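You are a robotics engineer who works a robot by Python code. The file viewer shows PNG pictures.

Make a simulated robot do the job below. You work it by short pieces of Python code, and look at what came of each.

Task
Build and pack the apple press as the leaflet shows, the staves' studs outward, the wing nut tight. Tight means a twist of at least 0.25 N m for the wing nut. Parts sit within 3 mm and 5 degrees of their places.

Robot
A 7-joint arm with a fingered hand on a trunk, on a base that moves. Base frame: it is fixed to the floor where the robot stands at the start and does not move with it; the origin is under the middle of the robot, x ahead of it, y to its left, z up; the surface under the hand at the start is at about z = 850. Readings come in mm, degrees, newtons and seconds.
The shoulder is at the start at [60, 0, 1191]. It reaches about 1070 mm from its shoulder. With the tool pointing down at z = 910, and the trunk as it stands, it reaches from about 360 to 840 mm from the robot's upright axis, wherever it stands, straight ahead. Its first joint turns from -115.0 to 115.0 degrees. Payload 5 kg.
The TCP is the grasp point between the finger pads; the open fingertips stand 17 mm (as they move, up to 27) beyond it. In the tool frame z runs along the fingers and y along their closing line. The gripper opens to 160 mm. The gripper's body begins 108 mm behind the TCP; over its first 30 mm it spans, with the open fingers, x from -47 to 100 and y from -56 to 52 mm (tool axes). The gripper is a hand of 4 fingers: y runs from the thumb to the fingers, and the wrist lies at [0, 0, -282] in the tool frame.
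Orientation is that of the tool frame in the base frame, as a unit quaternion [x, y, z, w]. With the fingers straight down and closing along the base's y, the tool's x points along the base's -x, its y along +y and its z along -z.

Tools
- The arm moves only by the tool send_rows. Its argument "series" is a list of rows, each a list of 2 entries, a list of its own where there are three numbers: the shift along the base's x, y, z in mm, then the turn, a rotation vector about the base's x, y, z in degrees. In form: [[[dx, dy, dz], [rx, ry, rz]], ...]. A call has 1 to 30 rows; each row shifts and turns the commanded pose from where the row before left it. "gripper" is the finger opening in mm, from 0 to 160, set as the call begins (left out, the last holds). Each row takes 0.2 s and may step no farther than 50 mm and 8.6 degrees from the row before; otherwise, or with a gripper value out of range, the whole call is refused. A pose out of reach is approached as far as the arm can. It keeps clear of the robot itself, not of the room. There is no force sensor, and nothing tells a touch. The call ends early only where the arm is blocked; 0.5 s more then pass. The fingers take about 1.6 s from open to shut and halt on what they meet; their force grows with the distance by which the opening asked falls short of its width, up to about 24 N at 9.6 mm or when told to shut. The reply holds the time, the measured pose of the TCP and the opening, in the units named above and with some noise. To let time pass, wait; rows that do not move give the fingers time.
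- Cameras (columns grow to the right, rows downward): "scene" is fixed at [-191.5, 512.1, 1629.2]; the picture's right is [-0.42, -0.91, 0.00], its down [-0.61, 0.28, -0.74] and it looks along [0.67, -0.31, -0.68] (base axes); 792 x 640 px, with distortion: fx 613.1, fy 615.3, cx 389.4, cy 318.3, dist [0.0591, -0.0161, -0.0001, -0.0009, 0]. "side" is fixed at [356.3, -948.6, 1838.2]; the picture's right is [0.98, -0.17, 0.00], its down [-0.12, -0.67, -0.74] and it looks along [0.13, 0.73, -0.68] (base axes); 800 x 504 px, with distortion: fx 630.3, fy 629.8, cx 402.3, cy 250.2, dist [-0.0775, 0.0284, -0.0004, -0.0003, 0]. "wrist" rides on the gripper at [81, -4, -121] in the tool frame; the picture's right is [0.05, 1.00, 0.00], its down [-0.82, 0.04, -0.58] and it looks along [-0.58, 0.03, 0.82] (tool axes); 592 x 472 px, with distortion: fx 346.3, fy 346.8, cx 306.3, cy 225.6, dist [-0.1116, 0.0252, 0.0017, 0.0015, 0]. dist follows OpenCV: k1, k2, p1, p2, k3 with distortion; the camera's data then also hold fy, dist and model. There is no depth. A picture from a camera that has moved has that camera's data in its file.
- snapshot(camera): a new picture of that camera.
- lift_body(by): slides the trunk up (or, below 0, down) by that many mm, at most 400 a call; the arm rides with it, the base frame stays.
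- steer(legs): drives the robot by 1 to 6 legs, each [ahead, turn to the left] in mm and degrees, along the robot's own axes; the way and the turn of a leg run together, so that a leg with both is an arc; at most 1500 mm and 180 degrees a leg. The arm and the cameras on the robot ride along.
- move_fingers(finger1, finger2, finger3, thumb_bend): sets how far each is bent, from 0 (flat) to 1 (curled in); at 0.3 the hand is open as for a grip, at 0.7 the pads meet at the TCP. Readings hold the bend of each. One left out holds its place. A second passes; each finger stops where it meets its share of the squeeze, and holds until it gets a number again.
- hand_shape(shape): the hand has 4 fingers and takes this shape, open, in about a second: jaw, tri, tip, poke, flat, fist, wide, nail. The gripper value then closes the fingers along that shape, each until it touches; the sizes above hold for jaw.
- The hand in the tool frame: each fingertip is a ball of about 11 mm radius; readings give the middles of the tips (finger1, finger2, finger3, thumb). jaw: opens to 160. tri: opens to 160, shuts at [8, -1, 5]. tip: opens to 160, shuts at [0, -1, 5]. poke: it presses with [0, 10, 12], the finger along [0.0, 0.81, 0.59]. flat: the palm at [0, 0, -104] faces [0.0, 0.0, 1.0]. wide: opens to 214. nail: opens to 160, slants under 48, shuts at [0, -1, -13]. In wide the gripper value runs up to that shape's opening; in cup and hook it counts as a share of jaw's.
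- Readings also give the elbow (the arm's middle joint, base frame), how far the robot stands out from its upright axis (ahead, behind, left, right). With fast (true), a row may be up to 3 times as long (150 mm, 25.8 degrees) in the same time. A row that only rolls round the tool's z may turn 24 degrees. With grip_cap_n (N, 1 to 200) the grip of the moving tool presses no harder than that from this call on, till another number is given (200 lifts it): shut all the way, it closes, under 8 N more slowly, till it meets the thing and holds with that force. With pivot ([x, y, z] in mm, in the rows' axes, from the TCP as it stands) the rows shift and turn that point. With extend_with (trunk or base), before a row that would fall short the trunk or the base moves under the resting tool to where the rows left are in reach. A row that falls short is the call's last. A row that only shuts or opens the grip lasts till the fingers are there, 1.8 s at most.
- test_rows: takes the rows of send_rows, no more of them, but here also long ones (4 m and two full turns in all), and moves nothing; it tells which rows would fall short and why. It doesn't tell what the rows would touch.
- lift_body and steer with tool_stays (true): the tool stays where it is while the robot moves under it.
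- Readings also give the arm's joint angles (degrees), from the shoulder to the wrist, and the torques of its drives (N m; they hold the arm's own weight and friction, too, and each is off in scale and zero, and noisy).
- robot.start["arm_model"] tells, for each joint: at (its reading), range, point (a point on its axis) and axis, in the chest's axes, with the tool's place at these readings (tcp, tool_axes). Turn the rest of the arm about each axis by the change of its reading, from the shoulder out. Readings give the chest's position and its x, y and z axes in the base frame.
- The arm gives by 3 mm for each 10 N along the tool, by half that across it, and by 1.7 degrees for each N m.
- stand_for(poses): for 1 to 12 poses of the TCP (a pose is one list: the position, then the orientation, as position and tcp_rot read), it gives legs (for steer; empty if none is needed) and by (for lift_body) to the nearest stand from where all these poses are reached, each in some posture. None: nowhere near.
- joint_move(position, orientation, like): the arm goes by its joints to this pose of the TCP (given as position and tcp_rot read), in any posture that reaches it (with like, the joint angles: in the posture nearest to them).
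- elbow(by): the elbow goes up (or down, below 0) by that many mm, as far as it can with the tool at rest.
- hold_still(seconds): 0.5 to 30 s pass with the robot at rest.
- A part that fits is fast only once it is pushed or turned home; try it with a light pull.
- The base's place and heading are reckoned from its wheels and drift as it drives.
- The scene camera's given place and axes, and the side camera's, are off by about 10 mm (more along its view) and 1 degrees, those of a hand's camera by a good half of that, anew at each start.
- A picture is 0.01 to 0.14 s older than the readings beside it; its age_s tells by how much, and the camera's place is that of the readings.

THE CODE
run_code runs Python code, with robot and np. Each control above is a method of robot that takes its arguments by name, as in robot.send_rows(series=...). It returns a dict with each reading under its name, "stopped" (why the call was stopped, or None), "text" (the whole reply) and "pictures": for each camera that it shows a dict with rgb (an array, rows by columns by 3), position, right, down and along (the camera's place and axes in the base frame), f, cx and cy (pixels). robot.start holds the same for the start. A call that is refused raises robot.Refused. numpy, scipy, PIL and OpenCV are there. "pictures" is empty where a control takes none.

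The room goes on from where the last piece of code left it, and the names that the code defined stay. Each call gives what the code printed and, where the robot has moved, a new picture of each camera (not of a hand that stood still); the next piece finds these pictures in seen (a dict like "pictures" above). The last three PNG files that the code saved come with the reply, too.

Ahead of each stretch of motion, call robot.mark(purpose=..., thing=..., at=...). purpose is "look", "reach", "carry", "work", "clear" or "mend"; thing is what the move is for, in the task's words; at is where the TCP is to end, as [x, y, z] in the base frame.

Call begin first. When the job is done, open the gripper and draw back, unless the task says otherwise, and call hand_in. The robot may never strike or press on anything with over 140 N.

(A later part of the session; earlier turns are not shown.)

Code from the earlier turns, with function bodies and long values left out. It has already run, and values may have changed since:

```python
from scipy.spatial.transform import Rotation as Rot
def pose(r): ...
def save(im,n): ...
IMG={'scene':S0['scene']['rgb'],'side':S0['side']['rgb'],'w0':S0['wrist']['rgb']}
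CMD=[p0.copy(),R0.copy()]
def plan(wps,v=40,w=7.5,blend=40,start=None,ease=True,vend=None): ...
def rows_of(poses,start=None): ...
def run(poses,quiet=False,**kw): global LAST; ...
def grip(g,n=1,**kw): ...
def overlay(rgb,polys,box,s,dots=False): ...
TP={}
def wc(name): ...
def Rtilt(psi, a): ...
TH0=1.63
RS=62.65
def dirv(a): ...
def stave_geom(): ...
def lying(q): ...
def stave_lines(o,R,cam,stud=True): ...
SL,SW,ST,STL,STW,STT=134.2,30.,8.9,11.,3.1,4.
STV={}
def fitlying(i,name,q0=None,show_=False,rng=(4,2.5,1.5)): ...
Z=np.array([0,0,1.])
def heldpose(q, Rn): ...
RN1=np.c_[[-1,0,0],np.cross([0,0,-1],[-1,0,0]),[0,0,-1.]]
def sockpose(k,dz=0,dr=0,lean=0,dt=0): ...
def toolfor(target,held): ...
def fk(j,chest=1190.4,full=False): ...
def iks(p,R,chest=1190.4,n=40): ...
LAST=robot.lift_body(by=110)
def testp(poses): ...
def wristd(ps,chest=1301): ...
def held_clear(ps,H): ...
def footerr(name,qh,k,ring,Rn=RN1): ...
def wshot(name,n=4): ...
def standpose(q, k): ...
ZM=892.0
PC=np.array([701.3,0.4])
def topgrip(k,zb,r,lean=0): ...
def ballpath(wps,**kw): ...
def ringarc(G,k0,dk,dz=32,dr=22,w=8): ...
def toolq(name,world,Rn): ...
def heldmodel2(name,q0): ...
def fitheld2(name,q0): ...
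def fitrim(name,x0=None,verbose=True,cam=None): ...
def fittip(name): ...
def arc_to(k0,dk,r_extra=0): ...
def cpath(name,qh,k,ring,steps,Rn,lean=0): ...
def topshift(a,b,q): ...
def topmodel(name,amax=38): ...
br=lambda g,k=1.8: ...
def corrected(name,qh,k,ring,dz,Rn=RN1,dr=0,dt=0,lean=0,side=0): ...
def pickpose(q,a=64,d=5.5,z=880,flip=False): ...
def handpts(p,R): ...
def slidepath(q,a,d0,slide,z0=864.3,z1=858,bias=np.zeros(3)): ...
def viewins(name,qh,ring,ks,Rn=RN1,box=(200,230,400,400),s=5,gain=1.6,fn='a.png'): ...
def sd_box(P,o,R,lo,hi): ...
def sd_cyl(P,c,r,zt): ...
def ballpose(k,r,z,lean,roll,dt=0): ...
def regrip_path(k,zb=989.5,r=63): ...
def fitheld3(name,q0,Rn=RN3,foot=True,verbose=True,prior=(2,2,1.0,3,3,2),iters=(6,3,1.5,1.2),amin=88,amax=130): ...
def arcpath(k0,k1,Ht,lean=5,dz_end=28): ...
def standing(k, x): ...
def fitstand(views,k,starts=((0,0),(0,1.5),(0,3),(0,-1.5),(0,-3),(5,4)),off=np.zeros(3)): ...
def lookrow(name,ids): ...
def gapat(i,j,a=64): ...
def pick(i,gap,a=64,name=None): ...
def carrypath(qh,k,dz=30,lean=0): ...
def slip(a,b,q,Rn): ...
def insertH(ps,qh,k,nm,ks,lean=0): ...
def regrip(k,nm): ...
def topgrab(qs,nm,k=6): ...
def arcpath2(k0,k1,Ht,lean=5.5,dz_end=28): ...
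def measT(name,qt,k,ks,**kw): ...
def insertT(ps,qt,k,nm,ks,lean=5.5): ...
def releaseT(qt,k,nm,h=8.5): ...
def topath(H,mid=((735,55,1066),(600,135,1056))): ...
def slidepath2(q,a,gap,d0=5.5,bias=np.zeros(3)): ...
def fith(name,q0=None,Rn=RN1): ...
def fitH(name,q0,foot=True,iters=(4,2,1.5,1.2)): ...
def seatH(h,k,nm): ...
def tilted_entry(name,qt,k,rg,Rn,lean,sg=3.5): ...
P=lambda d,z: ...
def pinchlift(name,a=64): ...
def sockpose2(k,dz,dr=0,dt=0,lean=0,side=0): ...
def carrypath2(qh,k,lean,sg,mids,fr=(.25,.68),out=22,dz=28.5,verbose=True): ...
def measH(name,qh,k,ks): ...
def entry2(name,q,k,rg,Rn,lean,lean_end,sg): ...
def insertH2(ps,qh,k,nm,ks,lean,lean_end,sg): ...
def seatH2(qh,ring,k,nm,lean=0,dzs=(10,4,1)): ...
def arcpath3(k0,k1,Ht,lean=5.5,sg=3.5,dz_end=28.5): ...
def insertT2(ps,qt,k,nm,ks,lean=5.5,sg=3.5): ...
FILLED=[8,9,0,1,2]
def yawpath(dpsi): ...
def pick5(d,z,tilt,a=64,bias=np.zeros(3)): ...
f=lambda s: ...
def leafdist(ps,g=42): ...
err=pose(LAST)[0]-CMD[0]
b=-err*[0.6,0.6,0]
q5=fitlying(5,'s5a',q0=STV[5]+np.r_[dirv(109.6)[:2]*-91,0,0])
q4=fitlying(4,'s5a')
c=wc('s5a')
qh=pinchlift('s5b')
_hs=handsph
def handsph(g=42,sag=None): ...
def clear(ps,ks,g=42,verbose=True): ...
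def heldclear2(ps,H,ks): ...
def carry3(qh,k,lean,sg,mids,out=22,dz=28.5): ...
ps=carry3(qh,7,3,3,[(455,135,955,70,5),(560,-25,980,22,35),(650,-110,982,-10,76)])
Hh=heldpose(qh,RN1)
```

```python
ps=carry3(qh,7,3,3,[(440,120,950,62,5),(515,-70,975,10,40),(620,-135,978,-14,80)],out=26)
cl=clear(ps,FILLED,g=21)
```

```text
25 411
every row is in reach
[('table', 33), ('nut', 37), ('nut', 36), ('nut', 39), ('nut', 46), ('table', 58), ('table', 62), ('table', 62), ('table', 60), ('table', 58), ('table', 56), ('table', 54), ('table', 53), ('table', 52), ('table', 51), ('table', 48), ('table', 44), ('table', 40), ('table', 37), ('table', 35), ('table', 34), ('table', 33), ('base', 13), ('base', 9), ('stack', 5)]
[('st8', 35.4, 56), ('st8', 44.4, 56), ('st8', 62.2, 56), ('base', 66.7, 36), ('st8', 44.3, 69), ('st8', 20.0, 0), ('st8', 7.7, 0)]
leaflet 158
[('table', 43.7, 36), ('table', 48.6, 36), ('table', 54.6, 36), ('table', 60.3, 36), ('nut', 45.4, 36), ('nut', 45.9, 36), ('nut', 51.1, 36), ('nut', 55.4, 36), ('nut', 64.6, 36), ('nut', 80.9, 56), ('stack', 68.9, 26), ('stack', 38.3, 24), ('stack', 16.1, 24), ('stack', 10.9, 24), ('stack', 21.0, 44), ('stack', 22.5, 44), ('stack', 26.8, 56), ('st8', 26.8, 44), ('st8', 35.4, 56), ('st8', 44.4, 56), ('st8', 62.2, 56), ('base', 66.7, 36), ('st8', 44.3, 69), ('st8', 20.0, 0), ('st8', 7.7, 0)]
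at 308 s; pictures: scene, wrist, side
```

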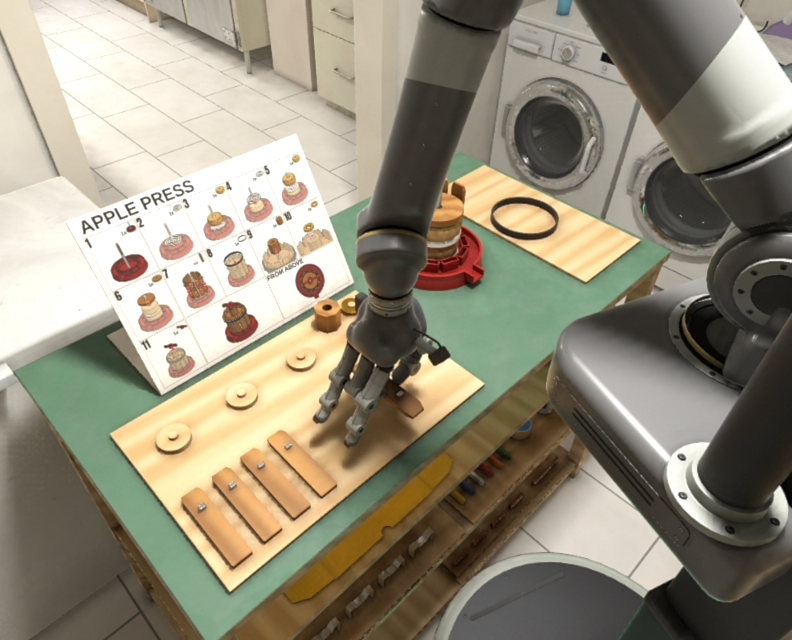

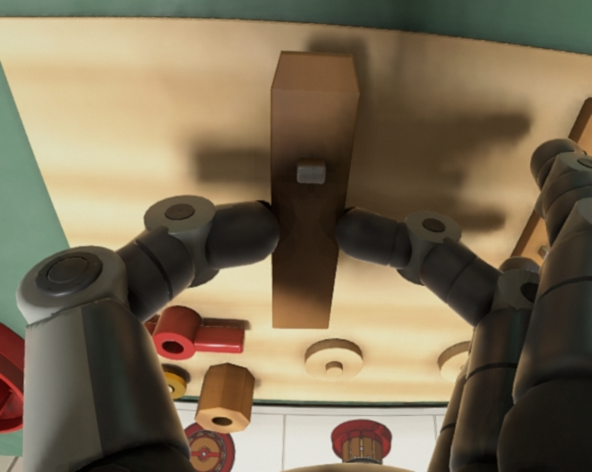

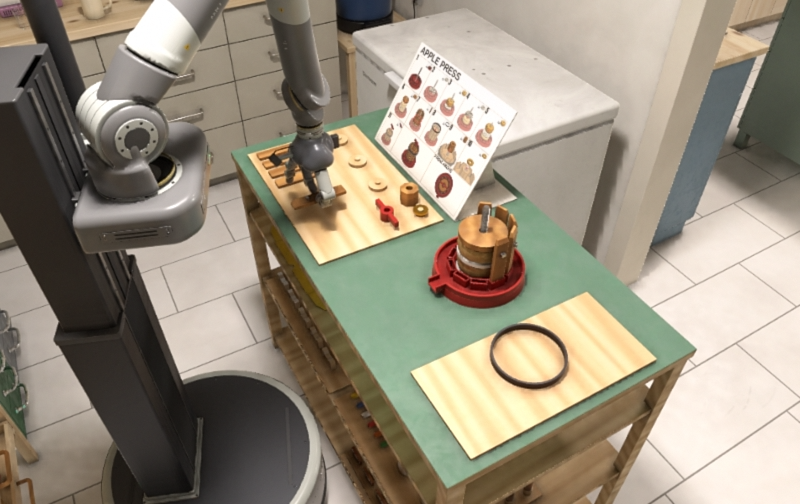

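```python
def footdev(name,q,k,ring,Rn):
    p,R=TP[name]; o,Rh=heldpose(q,Rn); f=p+R@(o+Rh@[SL,0,ST/2]); n=dirv(TH0+36*k); d=f-np.array(ring)-n*RS; return np.array([d@n,d@np.cross(Z,n),d[2]])
def insertH3(ps,qh,k,nm,ks,lean,lean_end,sg,meas=None):
    meas=meas or measH
    if ps is not None:
        robot.mark(purpose='carry',thing='stave',at=(ps[-1][0]-Z*28).tolist()); run(ps)
    wshot(nm+'c'); qh,ring=meas(nm+'c',qh,k,ks)
    if np.abs(ring-[*PC,ZM]).max()>2.2: print('ring fit doubtful'); viewins(nm+'c',qh,ring,ks,box=(220,270,380,390),s=5); return qh,ring,99
    run([corrected(nm+'c',qh,k,ring,dz,lean=lean,side=sg,dt=1.0*np.sign(sg),dr=-.4) for dz in (26,24.3)],quiet=True); wshot(nm+'d')
    qh,ring=meas(nm+'d',qh,k,ks); viewins(nm+'d',qh,ring,ks,box=(240,280,360,380),s=6,fn='b.png')
    d=footdev(nm+'d',qh,k,ring,RN1)
    if abs(d[0]+.4)>1.1 or abs(d[1]-np.sign(sg))>1.2 or np.abs(ring-[*PC,ZM]).max()>2.2: print('not lined up'); return qh,ring,99
    run(entry2(nm+'d',qh,k,ring,RN1,lean,lean_end,sg)); wshot(nm+'e')
    s=slip(nm+'d',nm+'e',qh,RN1); footerr(nm+'e',qh,k,ring)
    viewins(nm+'e',qh,ring,ks,box=(240,280,360,380),s=6); return qh,ring,s
ps=carry3(qh,7,3,3,[(432,118,950,62,5),(500,-75,975,10,40),(618,-137,978,-14,80)],out=26)
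qh,ring,s=insertH3(ps,qh,7,'s5',[6,7],3,1.5,3)
```

```text
25 407
every row is in reach
[('table', 33), ('nut', 37), ('nut', 37), ('nut', 39), ('nut', 47), ('table', 58), ('table', 62), ('table', 62), ('table', 60), ('table', 58), ('table', 56), ('table', 54), ('table', 53), ('table', 52), ('table', 51), ('table', 48), ('table', 43), ('table', 40), ('table', 37), ('table', 35), ('table', 34), ('table', 33), ('base', 13), ('base', 9), ('stack', 5)]
[('st8', 43.0, 56), ('st8', 48.7, 56), ('st8', 64.5, 56), ('base', 67.5, 36), ('st8', 44.7, 69), ('st8', 20.0, 0), ('st8', 7.7, 0)]
leaflet 166
t 313.3 stop None p [678.7 -65.9 969.1] err [-2.45 -1.85 -0.23] [-0.23  0.23  0.04] gap 20.5 
  J [51.5, 95.7, 36.8, 58.4, 11.0, 99.0, -81.0] T [-0.88, -41.01, 8.89, -4.04, 1.06, 2.15, -0.16] tips [[29.7, 100.0, 2.5], [0.2, 19.5, -11.8], [-29.3, 108.5, -1.9], [0.6, -25.2, -14.2]]
held3 s5c [-0.55 -1.9   2.06  0.26  0.   -0.09] n 79 med 0.2
fit [700.82   0.37 891.65] n 47 med 0.19
foot: radial 1.66 tangent -0.08 above mouth 6.99 | lean out 2.48 side 2.70 yaw -0.77
held3 s5d [-0.57 -1.89  2.1   0.14  0.08 -0.09] n 82 med 0.14
fit [701.4    0.86 892.77] n 48 med 0.19
foot: radial -1.66 tangent 1.27 above mouth 2.52 | lean out 3.35 side 3.32 yaw 0.04
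not lined up
at 314 s; pictures: scene, wrist, side, b.png
```

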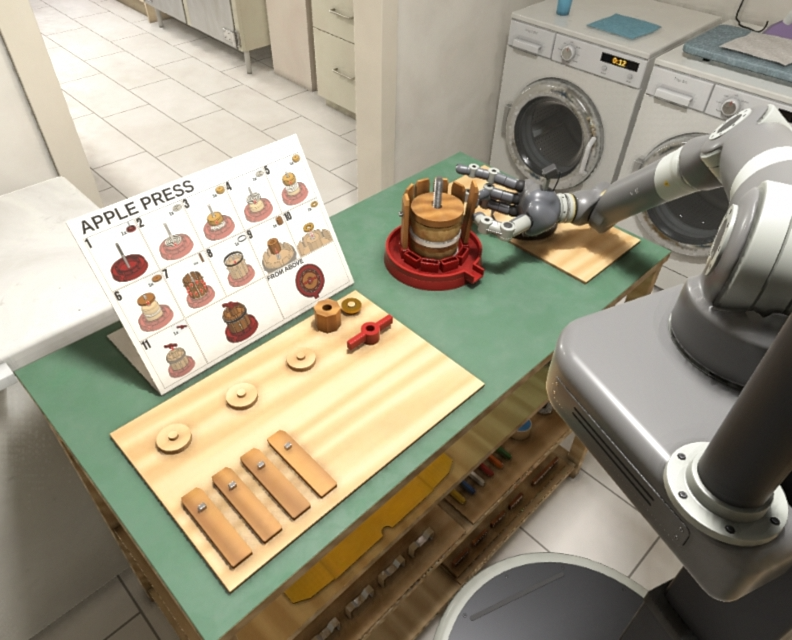

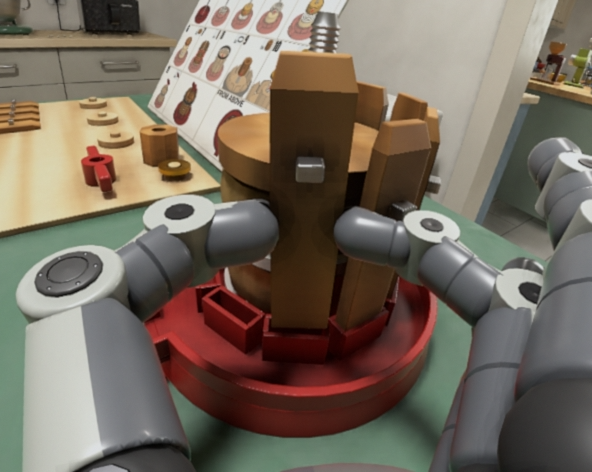

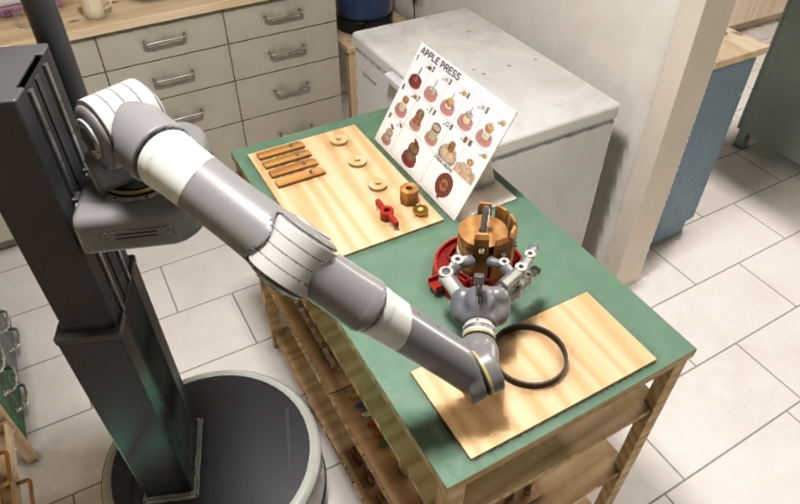

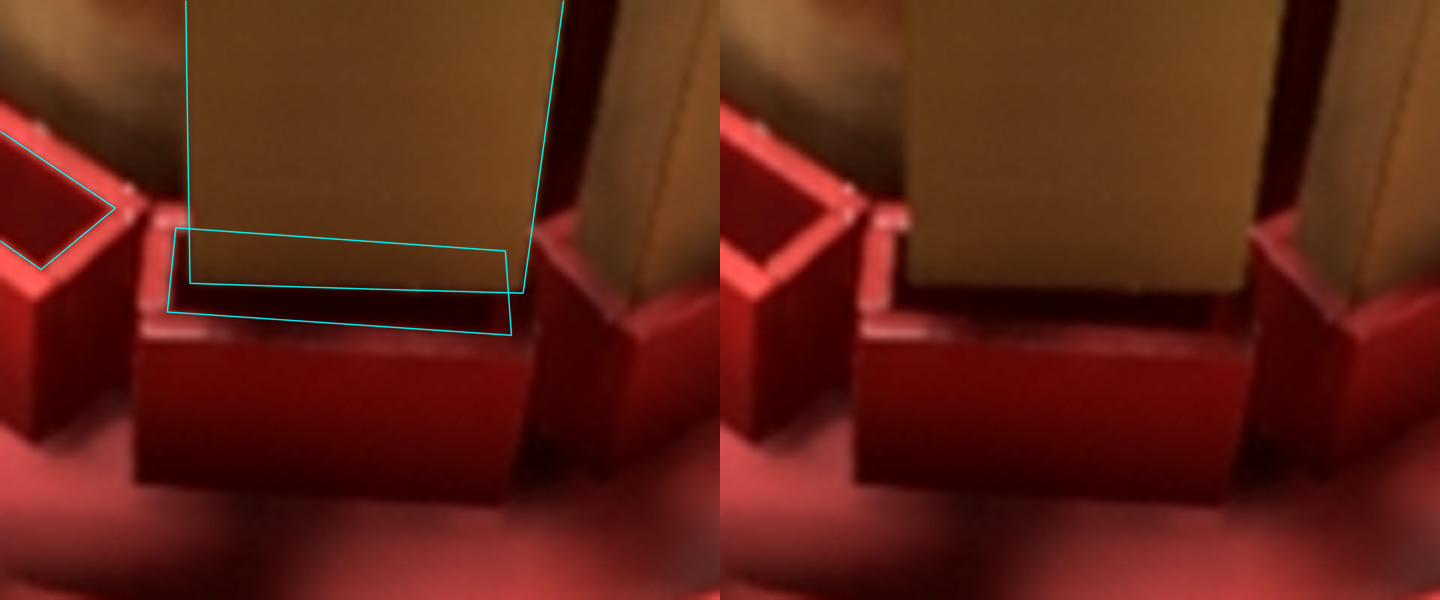

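```python
def again(qh,ring,k,nm,ks,lean,lean_end,sg,meas=None):
    meas=meas or measH
    run([corrected(nm+'d',qh,k,ring,24.0,lean=lean,side=sg,dt=1.0*np.sign(sg),dr=-.3)],quiet=True); wshot(nm+'d')
    qh,ring=meas(nm+'d',qh,k,ks); viewins(nm+'d',qh,ring,ks,box=(240,280,360,380),s=6,fn='b.png')
    d=footdev(nm+'d',qh,k,ring,RN1)
    if abs(d[0]+.4)>1.1 or abs(d[1]-np.sign(sg))>1.2 or np.abs(ring-[*PC,ZM]).max()>2.2: print('not lined up'); return qh,ring,99
    run(entry2(nm+'d',qh,k,ring,RN1,lean,lean_end,sg)); wshot(nm+'e')
    s=slip(nm+'d',nm+'e',qh,RN1); footerr(nm+'e',qh,k,ring)
    viewins(nm+'e',qh,ring,ks,box=(240,280,360,380),s=6); return qh,ring,s
qh,ring,s=again(qh,ring,7,'s5',[6,7],3,1.5,3)
```

```text
held3 s5d [-0.53 -1.87  2.1   0.06  0.05 -0.14] n 82 med 0.17
fit [701.31   1.33 891.97] n 43 med 0.19
foot: radial 0.55 tangent 1.06 above mouth 2.77 | lean out 2.89 side 2.80 yaw -0.16
t 316.0 stop None p [683.5 -63.2 957.2] err [-0.07 -0.72  1.36] [-0.1   0.15 -0.14] gap 20.4 
  J [49.8, 97.3, 36.1, 55.1, 10.1, 100.5, -79.4] T [0.26, -41.86, 8.0, -4.66, 1.06, 2.08, -0.13] tips [[29.7, 100.0, 2.5], [-0.6, 20.3, -11.4], [-29.3, 108.5, -1.9], [0.6, -25.2, -14.2]]
slip px: edges [0.05 0.1 ] stud [-0.25  0.5 ]
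foot: radial -0.46 tangent -0.40 above mouth -5.24 | lean out 1.91 side 0.86 yaw -0.18
at 316 s; pictures: scene, wrist, side, b.png, a.png
```

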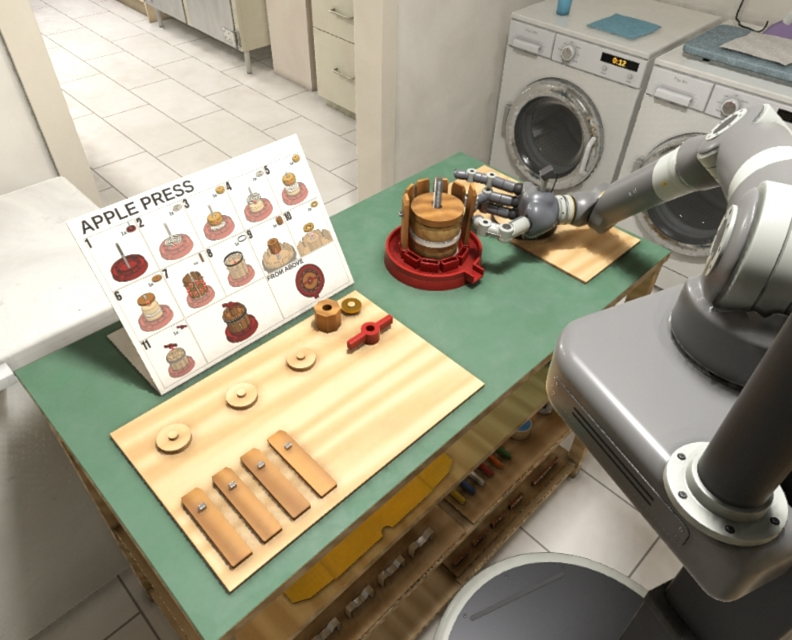

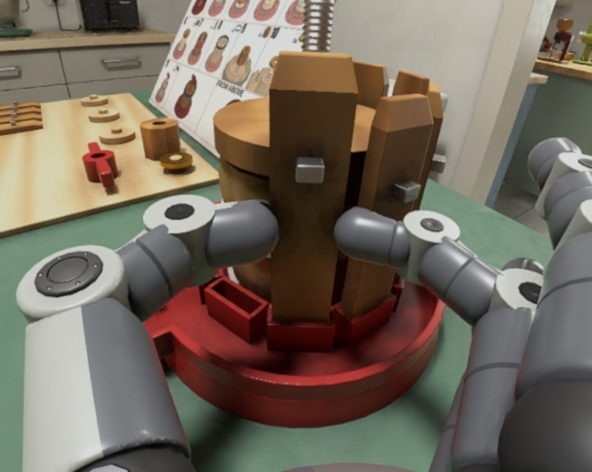

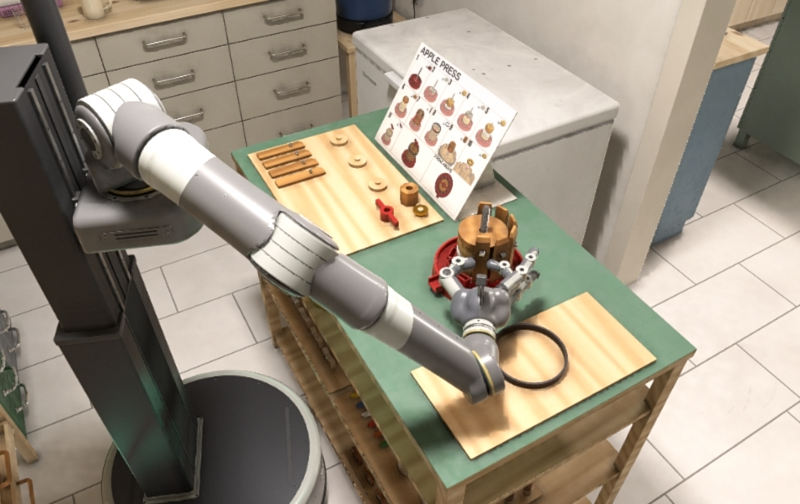

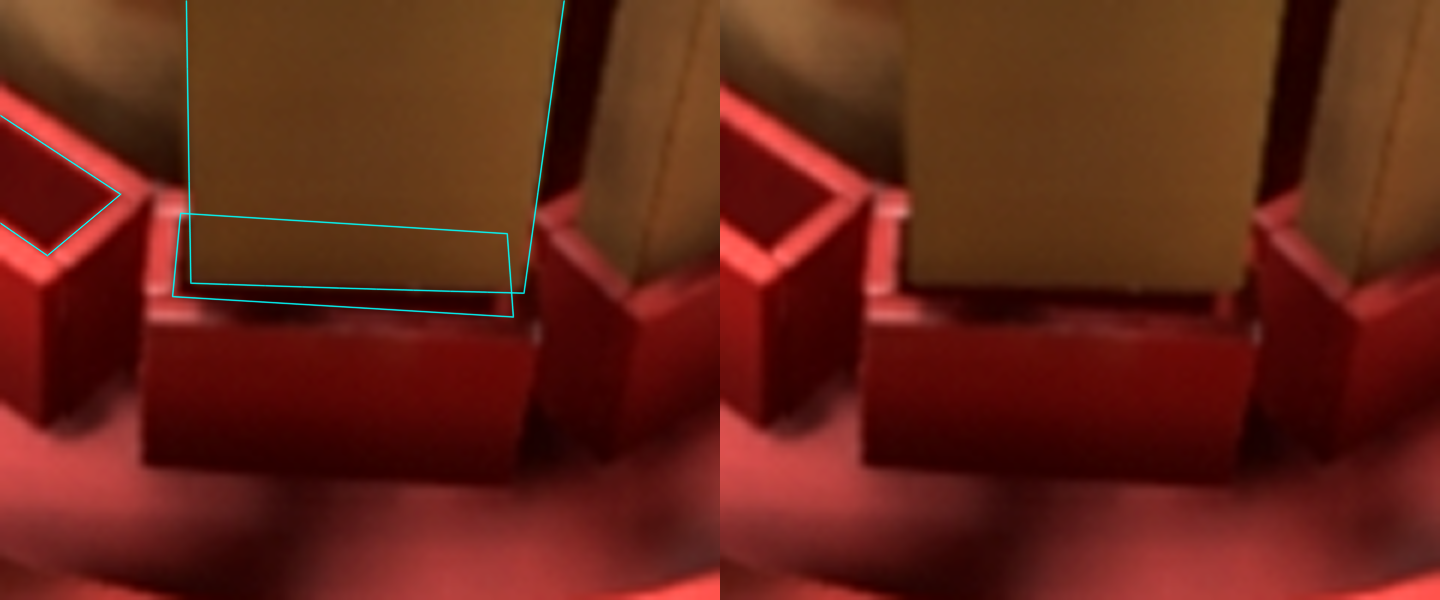

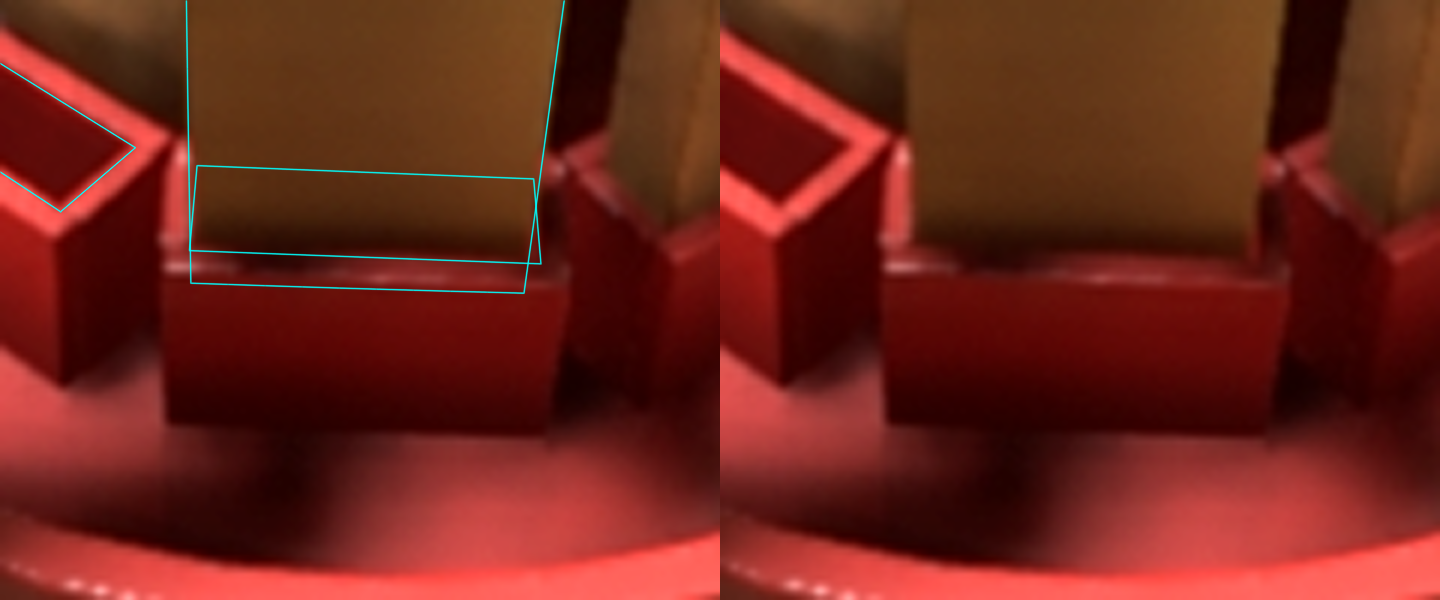

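```python
def seatH3(qh,ring,k,nm,lean=1.2,g=32):
    run([corrected(nm+'d',qh,k,ring,dz,lean=lean,dr=-.19*lean) for dz in (10,4,.6)])
    robot.mark(purpose='clear',thing='stave',at=CMD[0].tolist())
    grip(g,2); wshot(nm+'f'); off=ring-[*PC,ZM]; x=fitstand([(IMG[nm+'f'],wc(nm+'f'))],k,starts=((0,0),(0,1.5),(0,-1.5),(18,0)),off=off)
    o,R=standing(k,x); save(overlay(br(nm+'f',1.4),stave_lines(o+off,R,wc(nm+'f')),(180,30,460,380),2.5),'a.png'); return x
x=seatH3(qh,ring,7,'s5'); FILLED=[7,8,9,0,1,2]
for k,tilt,a in((3,10,60),(4,6,64),(4,0,64)):
    Hh=heldpose([a-64,-1.5,1,0,tilt,0],RN1)
    ps=[toolfor(sockpose2(k,dz,dr,0,l,sd),Hh) for dz,dr,l,sd in((36,25,3,2),(28,0,3,2),(22,0,3,2),(1,0,1.5,0))]
    print(k,tilt,[(p-282*R[:,2]).round() for p,R in ps[-2:]],leafdist(ps,21)); clear(ps,[j for j in range(10) if j!=k and not (k==4 and j==3)],g=21)
    print(robot.stand_for(poses=[[*p,*Rot.from_matrix(R).as_quat()] for p,R in ps])['text'])
```

```text
t 316.9 stop None p [683.7 -64.2 940.4] err [-1.55 -2.43 -0.57] [ 0.19  0.26 -0.02] gap 20.4 
  J [48.8, 99.0, 35.5, 52.3, 9.7, 101.2, -78.7] T [-0.02, -42.26, 8.09, -4.79, 0.95, 2.1, -0.11] tips [[29.7, 100.0, 2.5], [-0.6, 20.3, -11.4], [-29.3, 108.5, -1.9], [0.6, -25.2, -14.2]]
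t 318.6 stop None p [683.7 -64.2 940.8] err [-1.55 -2.43 -0.17] [-0.06  0.18 -0.14] gap 31.8 
  J [48.8, 98.9, 35.5, 52.4, 9.7, 101.1, -78.6] T [-0.9, -41.44, 8.59, -5.26, 0.9, 2.02, -0.12] tips [[30.6, 124.1, -13.4], [-0.2, 26.8, -10.7], [-30.5, 121.6, -12.6], [0.5, -29.0, -13.4]]
socket 7 dz,lean,dr,dt,side [-0.44  0.4  -0.31 -0.55  0.11] score 724
3 10 [array([ 587.,  328., 1001.]), array([584., 324., 987.])] [39, 48, 46, 42]
[('st2', 27.3, 72), ('st2', 3.9, 12), ('st2', 3.9, 12), ('st2', 2.7, 12)]
legs: []
by: -200.0
4 6 [array([414., 199., 977.]), array([414., 195., 964.])] [118, 106, 103, 97]
[('st5', 29.6, 71), ('st5', 7.0, 0), ('st5', 7.0, 0), ('st5', 4.3, 0)]
legs: []
by: 0.0
4 0 [array([414., 198., 948.]), array([414., 195., 934.])] [115, 103, 100, 94]
[('st5', 29.5, 69), ('st5', 7.0, 0), ('st5', 7.0, 0), ('st5', 4.3, 0)]
legs: []
by: 0.0
at 319 s; pictures: scene, wrist, side, a.png
```

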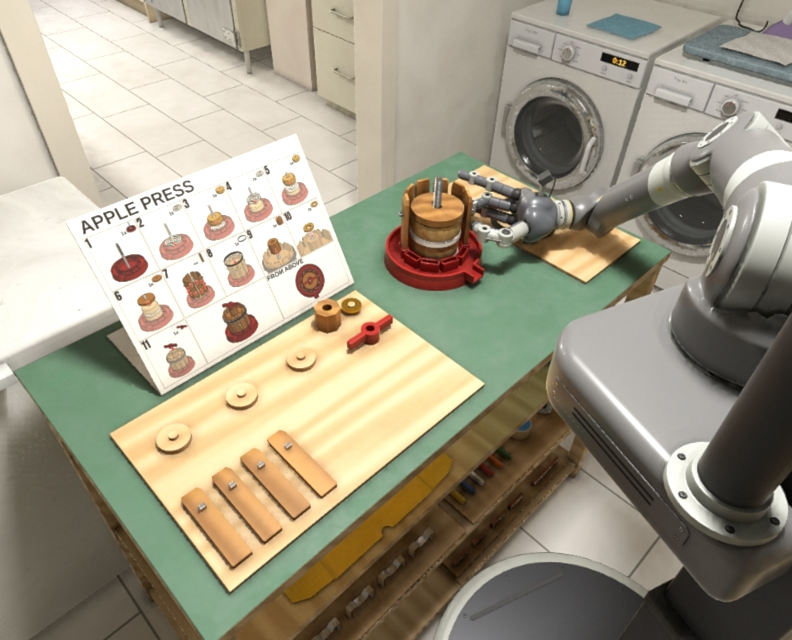

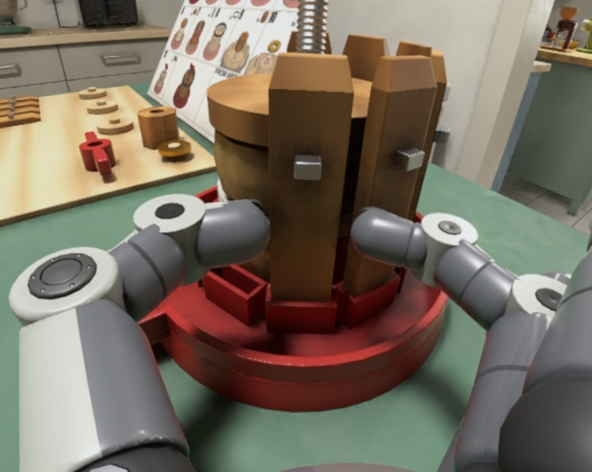

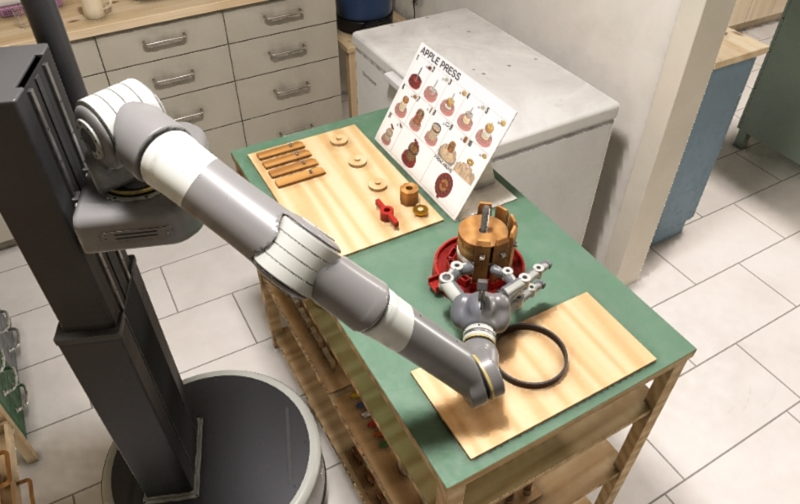

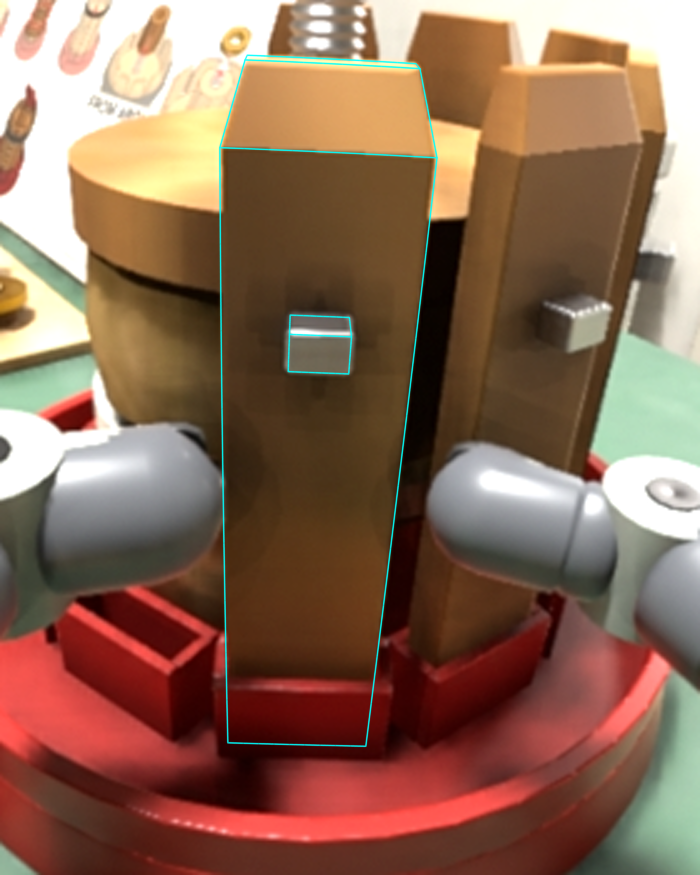

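```python
p0,R0=CMD
def via_k3(tilt,a,i=1,k=3,lean=3):
    Hh=heldpose([a-64,-1.5,1,0,tilt,0],RN1); P=pickpose(STV[i],a,5,900); P=(P[0],Rtilt(STV[i][2]-90,tilt))
    ins=[toolfor(sockpose2(k,dz,dr,0,l,sd),Hh) for dz,dr,l,sd in((45,25,lean,2),(28,0,lean,2),(1,0,1.5,0))]
    psi=TH0+36*k+90-360
    w=[(p0-R0[:,2]*40,R0),(np.array([540,-60,990.]),Rtilt(-40,-45)),(np.array([440,150,980.]),Rtilt(-65,-5)),P,(np.array([450,330,990.]),Rtilt(-70+(psi+70)*.35,-8)),(np.array([590,190,1020.]),Rtilt(-70+(psi+70)*.8,-40)),(ins[0][0]+[-12,25,10],Rtilt(psi,-72+tilt*.7))]+ins
    return w
for tilt,a in((10,60),(0,35),(5,45),(0,64),(18,60)):
    print(tilt,a); print(robot.test_rows(series=rows_of(via_k3(tilt,a)))['text'].split('\n')[0])
print('k4'); print(robot.test_rows(series=rows_of(via_k3(0,64,2,4)))['text'].split('\n')[0])
```

```text
10 60
every row is in reach
0 35
every row is in reach
5 45
every row is in reach
0 64
every row is in reach
18 60
every row is in reach
k4
every row is in reach
at 319 s; pictures: scene, wrist, side
```

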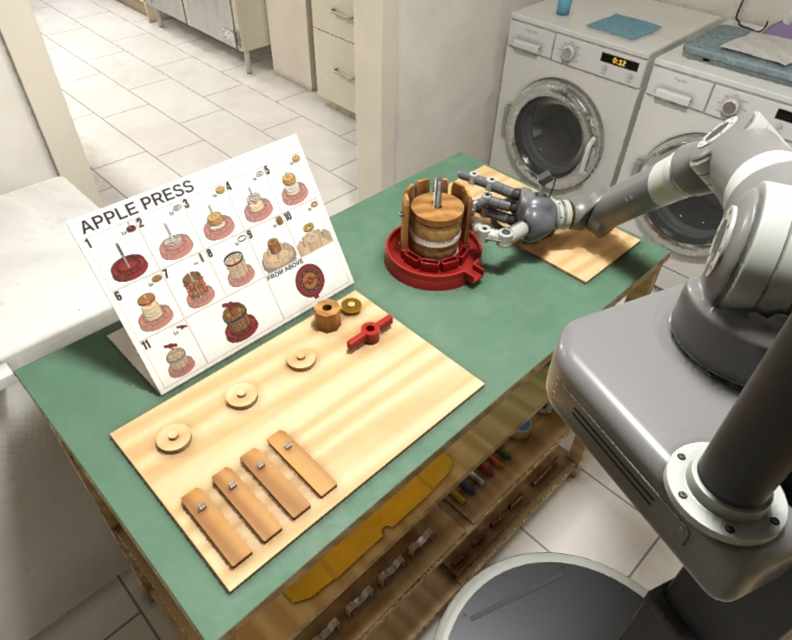

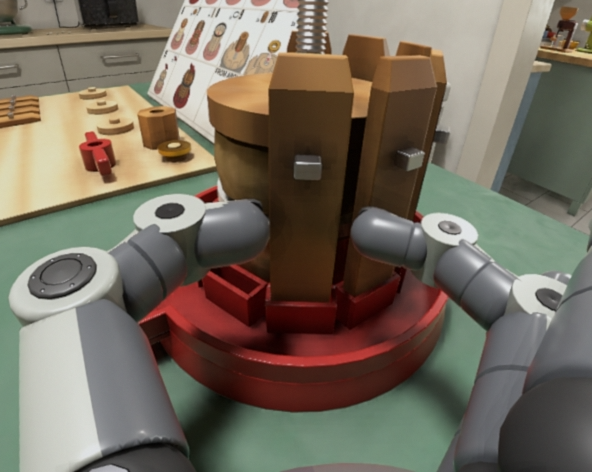

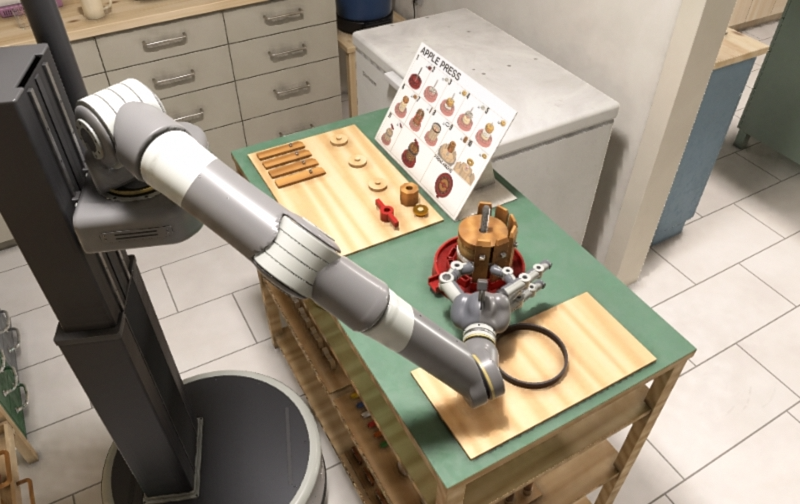

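```python
print(clear([pose(LAST)],FILLED,g=42,verbose=False))
def pickposeT(q,a,d,z,tilt): return pickpose(q,a,d,z)[0],Rtilt(q[2]-90,tilt)
STV[4][3]=0; TILT=8
H=pickposeT(STV[4],62,5.5,885,TILT)
wps=[(p0-R0[:,2]*38+Z*4,R0),(np.array([600,-125,965.]),Rtilt(-28,-68)),(np.array([505,-10,985.]),Rtilt(-52,-32)),(np.array([400,230,975.]),Rtilt(-68,0)),(H[0]+[12,-25,45],H[1]),H]
ps=plan(wps,v=46,w=8.2,blend=30); print(len(ps),min(wristd(ps))); testp(ps); cl=clear(ps,FILLED)
```

```text
[('st8', 1.4, 69)]
22 331
every row is in reach
[('st7', 15.5, 70), ('table', 26.6, 66), ('st7', 47.0, 71), ('table', 61.1, 36), ('table', 68.0, 36), ('st7', 63.2, 56), ('st7', 53.4, 56), ('st7', 48.8, 56), ('st7', 52.8, 56), ('st7', 66.1, 56), ('stack', 72.8, 56), ('stack', 82.3, 44), ('stack', 98.7, 44), ('table', 100.9, 36), ('nut', 102.4, 56), ('nut', 87.0, 56), ('nut', 72.7, 56), ('nut', 65.2, 56), ('table', 66.5, 56), ('table', 47.4, 56), ('table', 23.6, 56), ('table', 10.8, 56)]
at 319 s; pictures: scene, wrist, side
```

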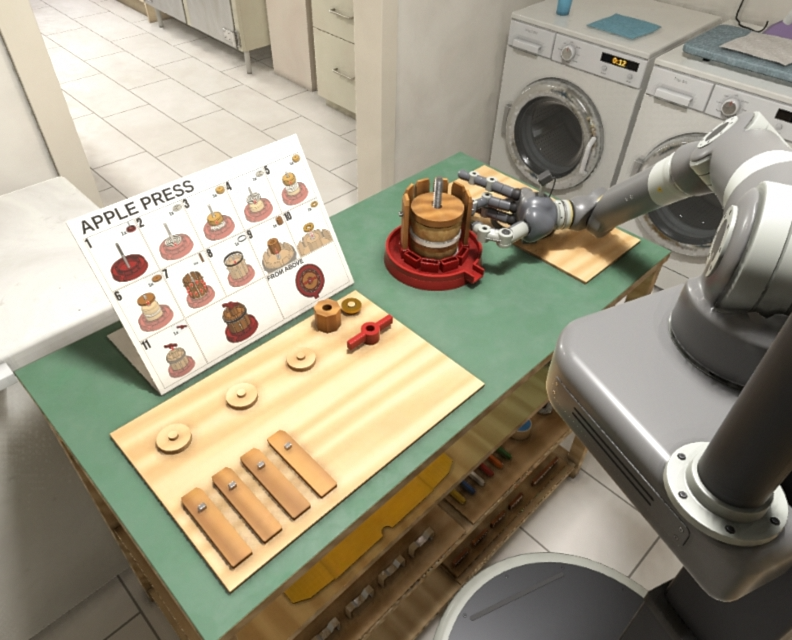

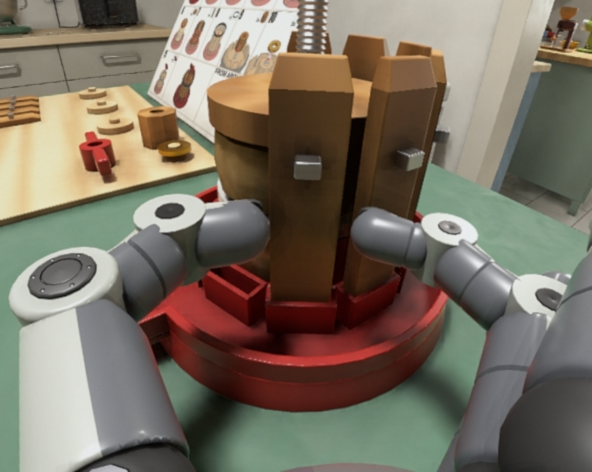

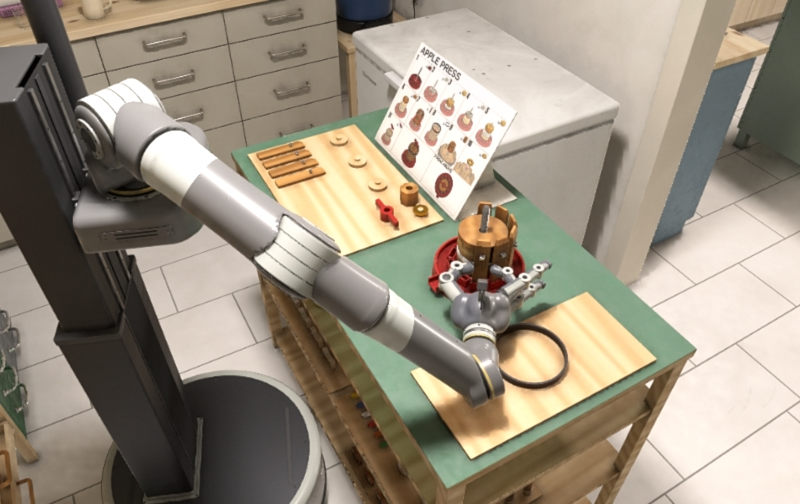

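```python
robot.mark(purpose='reach',thing='stave',at=H[0].tolist())
run(ps,gripper=42); wshot('s4h'); lookrow('s4h',[4,3]); print(gapat(4,3,62),toolq('s4h',lying(STV[4]),RN1))
```

```text
t 323.9 stop None p [334.8 411.1 884.8] err [-2.19 -0.69 -0.2 ] [-0.07  0.13 -0.09] gap 38.6 
  J [-11.8, 72.3, 54.4, 103.7, 128.9, -62.3, 7.3] T [-0.04, -33.12, 10.94, -3.02, 0.1, 0.0, -0.04] tips [[30.3, 124.0, -14.8], [-0.1, 32.7, -11.9], [-30.5, 121.6, -12.6], [-0.6, -34.0, -14.0]]
stave 4 [392.34 437.62  19.25  -0.01] stud 0.79 score 807
stave 3 [376.34 483.06  19.5   -0.01] stud 0.75 score 650
17.905253462981236 [ 2.58 -6.43 23.82  0.08  8.06 -0.06]
at 324 s; pictures: scene, wrist, side, a.png
```

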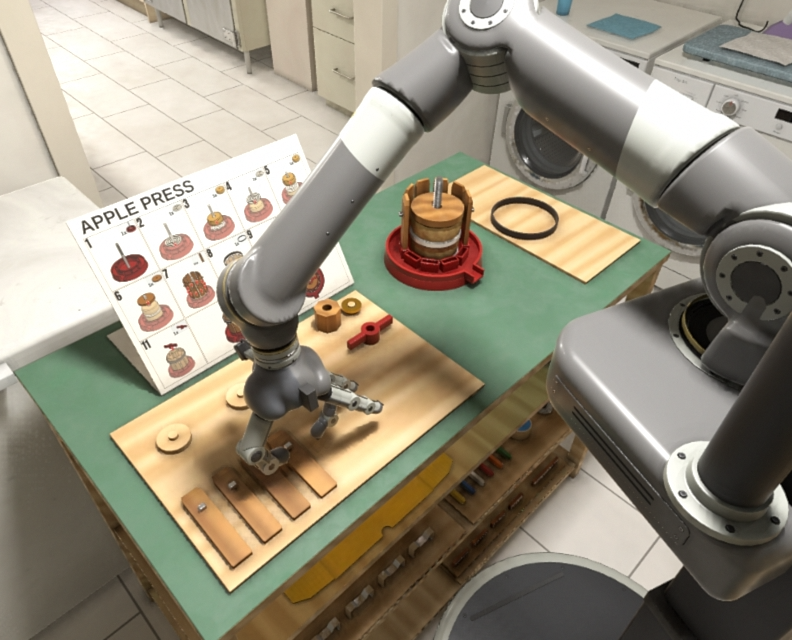

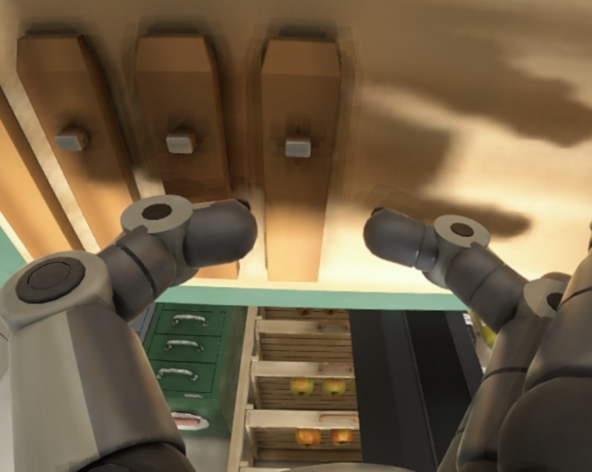

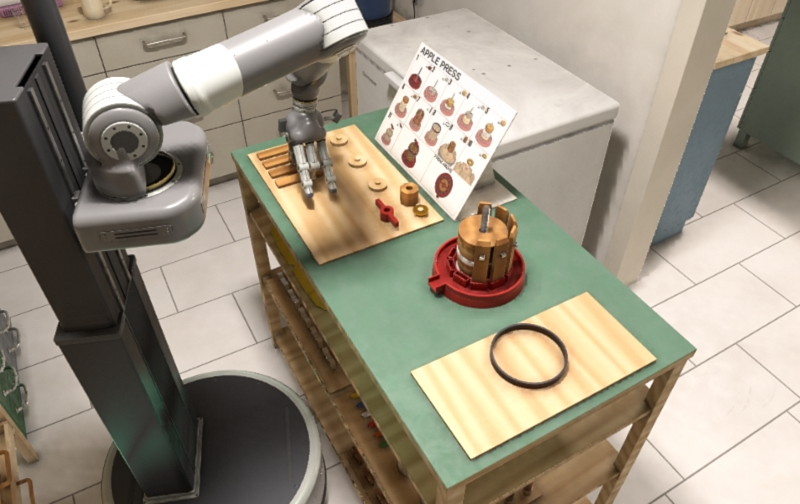

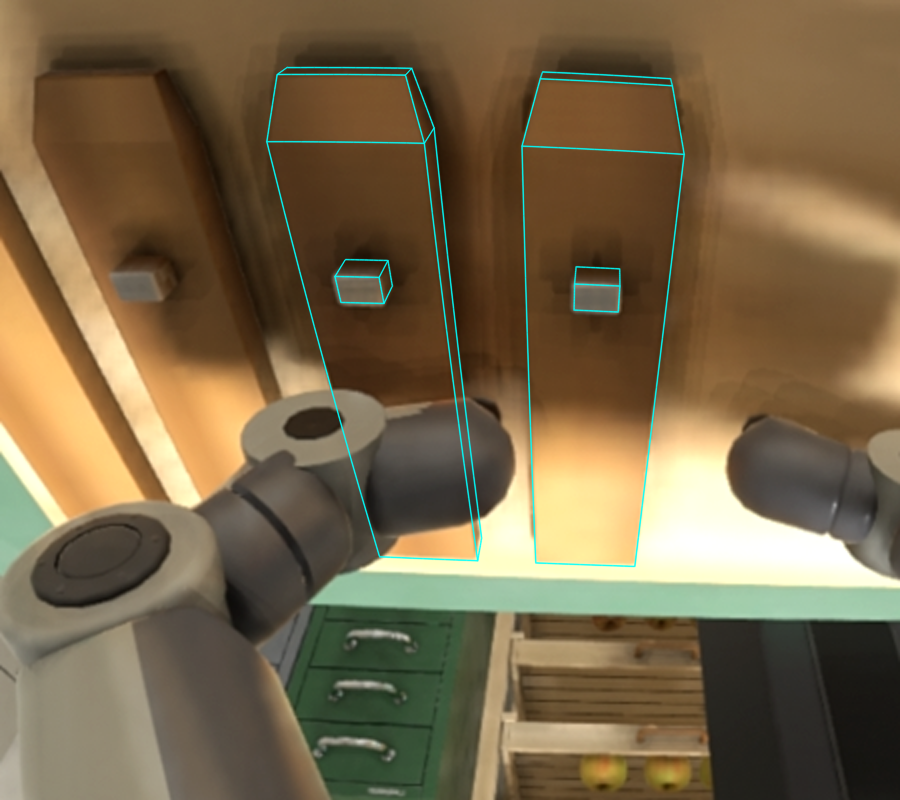

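```python
qn=np.array([-2,-1.5,1,0,TILT,0.]); Hh=heldpose(qn,RN1)
start=pickposeT(STV[4],62,28,911,TILT)
T1=toolfor(sockpose2(3,38,25,0,3,-3),Hh); T2=toolfor(sockpose2(3,28.5,-.3,-1,3,-3),Hh); T3=toolfor(sockpose2(3,.6,0,0,1.5,0),Hh)
mids=[(455,300,985,-100,2),(585,190,1020,-138,35),(655,110,1000,-157,72)]
ps=plan([(np.array(m[:3],float),Rtilt(m[3],-m[4])) for m in mids]+[T1,T2],v=42,w=7.8,blend=28,start=start)
print(len(ps)); print(robot.test_rows(series=rows_of([start]+ps+[T3]))['text'])
heldclear2(ps,Hh,FILLED); cl=clear(ps+[T3],FILLED,g=21); print(leafdist(ps+[T3],21))
S=handsph(21); print('block',[(sd_cyl(p+S[:,:3]@R.T,[593.9,274.2],25,898.4)-S[:,3]).min().round() for p,R in ps[-3:]+[T3]])
sols=iks(*T3,chest=1301,n=30)
for j in sols[:14]: print(j.round(), fk(j,1301,True)[2][3].round())
```

```text
20
every row is in reach
fingertips at the last pose, as now bent (base frame): [[556.0, 29.0, 975.0], [643.0, 60.0, 945.0], [557.0, 34.0, 915.0], [704.0, 85.0, 946.0]]
[('table', 38), ('table', 51), ('table', 66), ('table', 82), ('table', 92), ('table', 93), ('table', 92), ('nut', 89), ('nut', 83), ('block', 79), ('block', 71), ('block', 67), ('nut', 69), ('nut', 68), ('table', 63), ('table', 57), ('base', 34), ('base', 19), ('base', 10), ('stack', 5)]
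[('table', 45.2, 56), ('table', 61.6, 56), ('nut', 66.8, 56), ('nut', 78.1, 56), ('nut', 93.1, 56), ('nut', 104.1, 56), ('nut', 109.4, 36), ('block', 109.2, 70), ('block', 109.2, 70), ('nut', 110.9, 36), ('nut', 111.3, 36), ('nut', 109.8, 36), ('nut', 108.0, 36), ('nut', 107.6, 36), ('st2', 87.7, 72), ('st2', 67.2, 72), ('st2', 49.5, 72), ('st2', 35.3, 72), ('st2', 18.1, 12), ('st2', 5.8, 12), ('st2', 3.1, 12)]
[182, 183, 185, 188, 186, 174, 163, 152, 141, 130, 120, 110, 100, 90, 77, 64, 53, 47, 49, 52, 39]
block [np.float64(45.0), np.float64(44.0), np.float64(43.0), np.float64(23.0)]
[ -4. 144. 130.  66.  50. 163. 108.] [ 305.   46. 1003.]
[ -38.   85.   -9.   66.  -99.  102. -152.] [ 372.  233. 1296.]
[ -70.  123.  -88.   66. -125.  -82.   36.] [ 208.  293. 1091.]
[-70. 123. -88.  66.   8.  82. 169.] [ 207.  292. 1090.]
[  -4.  144.  131.   66.   17. -163.   76.] [ 305.   46. 1003.]
[ -24.   86.   13.   66.  133. -122.  104.] [ 413.  165. 1293.]
[  -6.   95.   45.   66.  130. -162.  129.] [ 438.   67. 1237.]
[-44.  87. -20.  66. 152. -94.  85.] [ 348.  261. 1286.]
[  -4.  144.  131.   66.   16. -162.   75.] [ 304.   47. 1002.]
[ -70.  123.  -89.   66. -124.  -82.   36.] [ 207.  291. 1088.]
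[ -3. 144. 130.  66.  49. 164. 108.] [ 306.   46. 1003.]
[ -29.   85.    5.   66.  137. -114.   99.] [ 399.  192. 1298.]
[ -35.   85.   -6.   66.  142. -105.   93.] [ 380.  223. 1297.]
[ -38.   85.  -10.   66.  145. -102.   91.] [ 370.  235. 1296.]
at 324 s; pictures: scene, wrist, side
```

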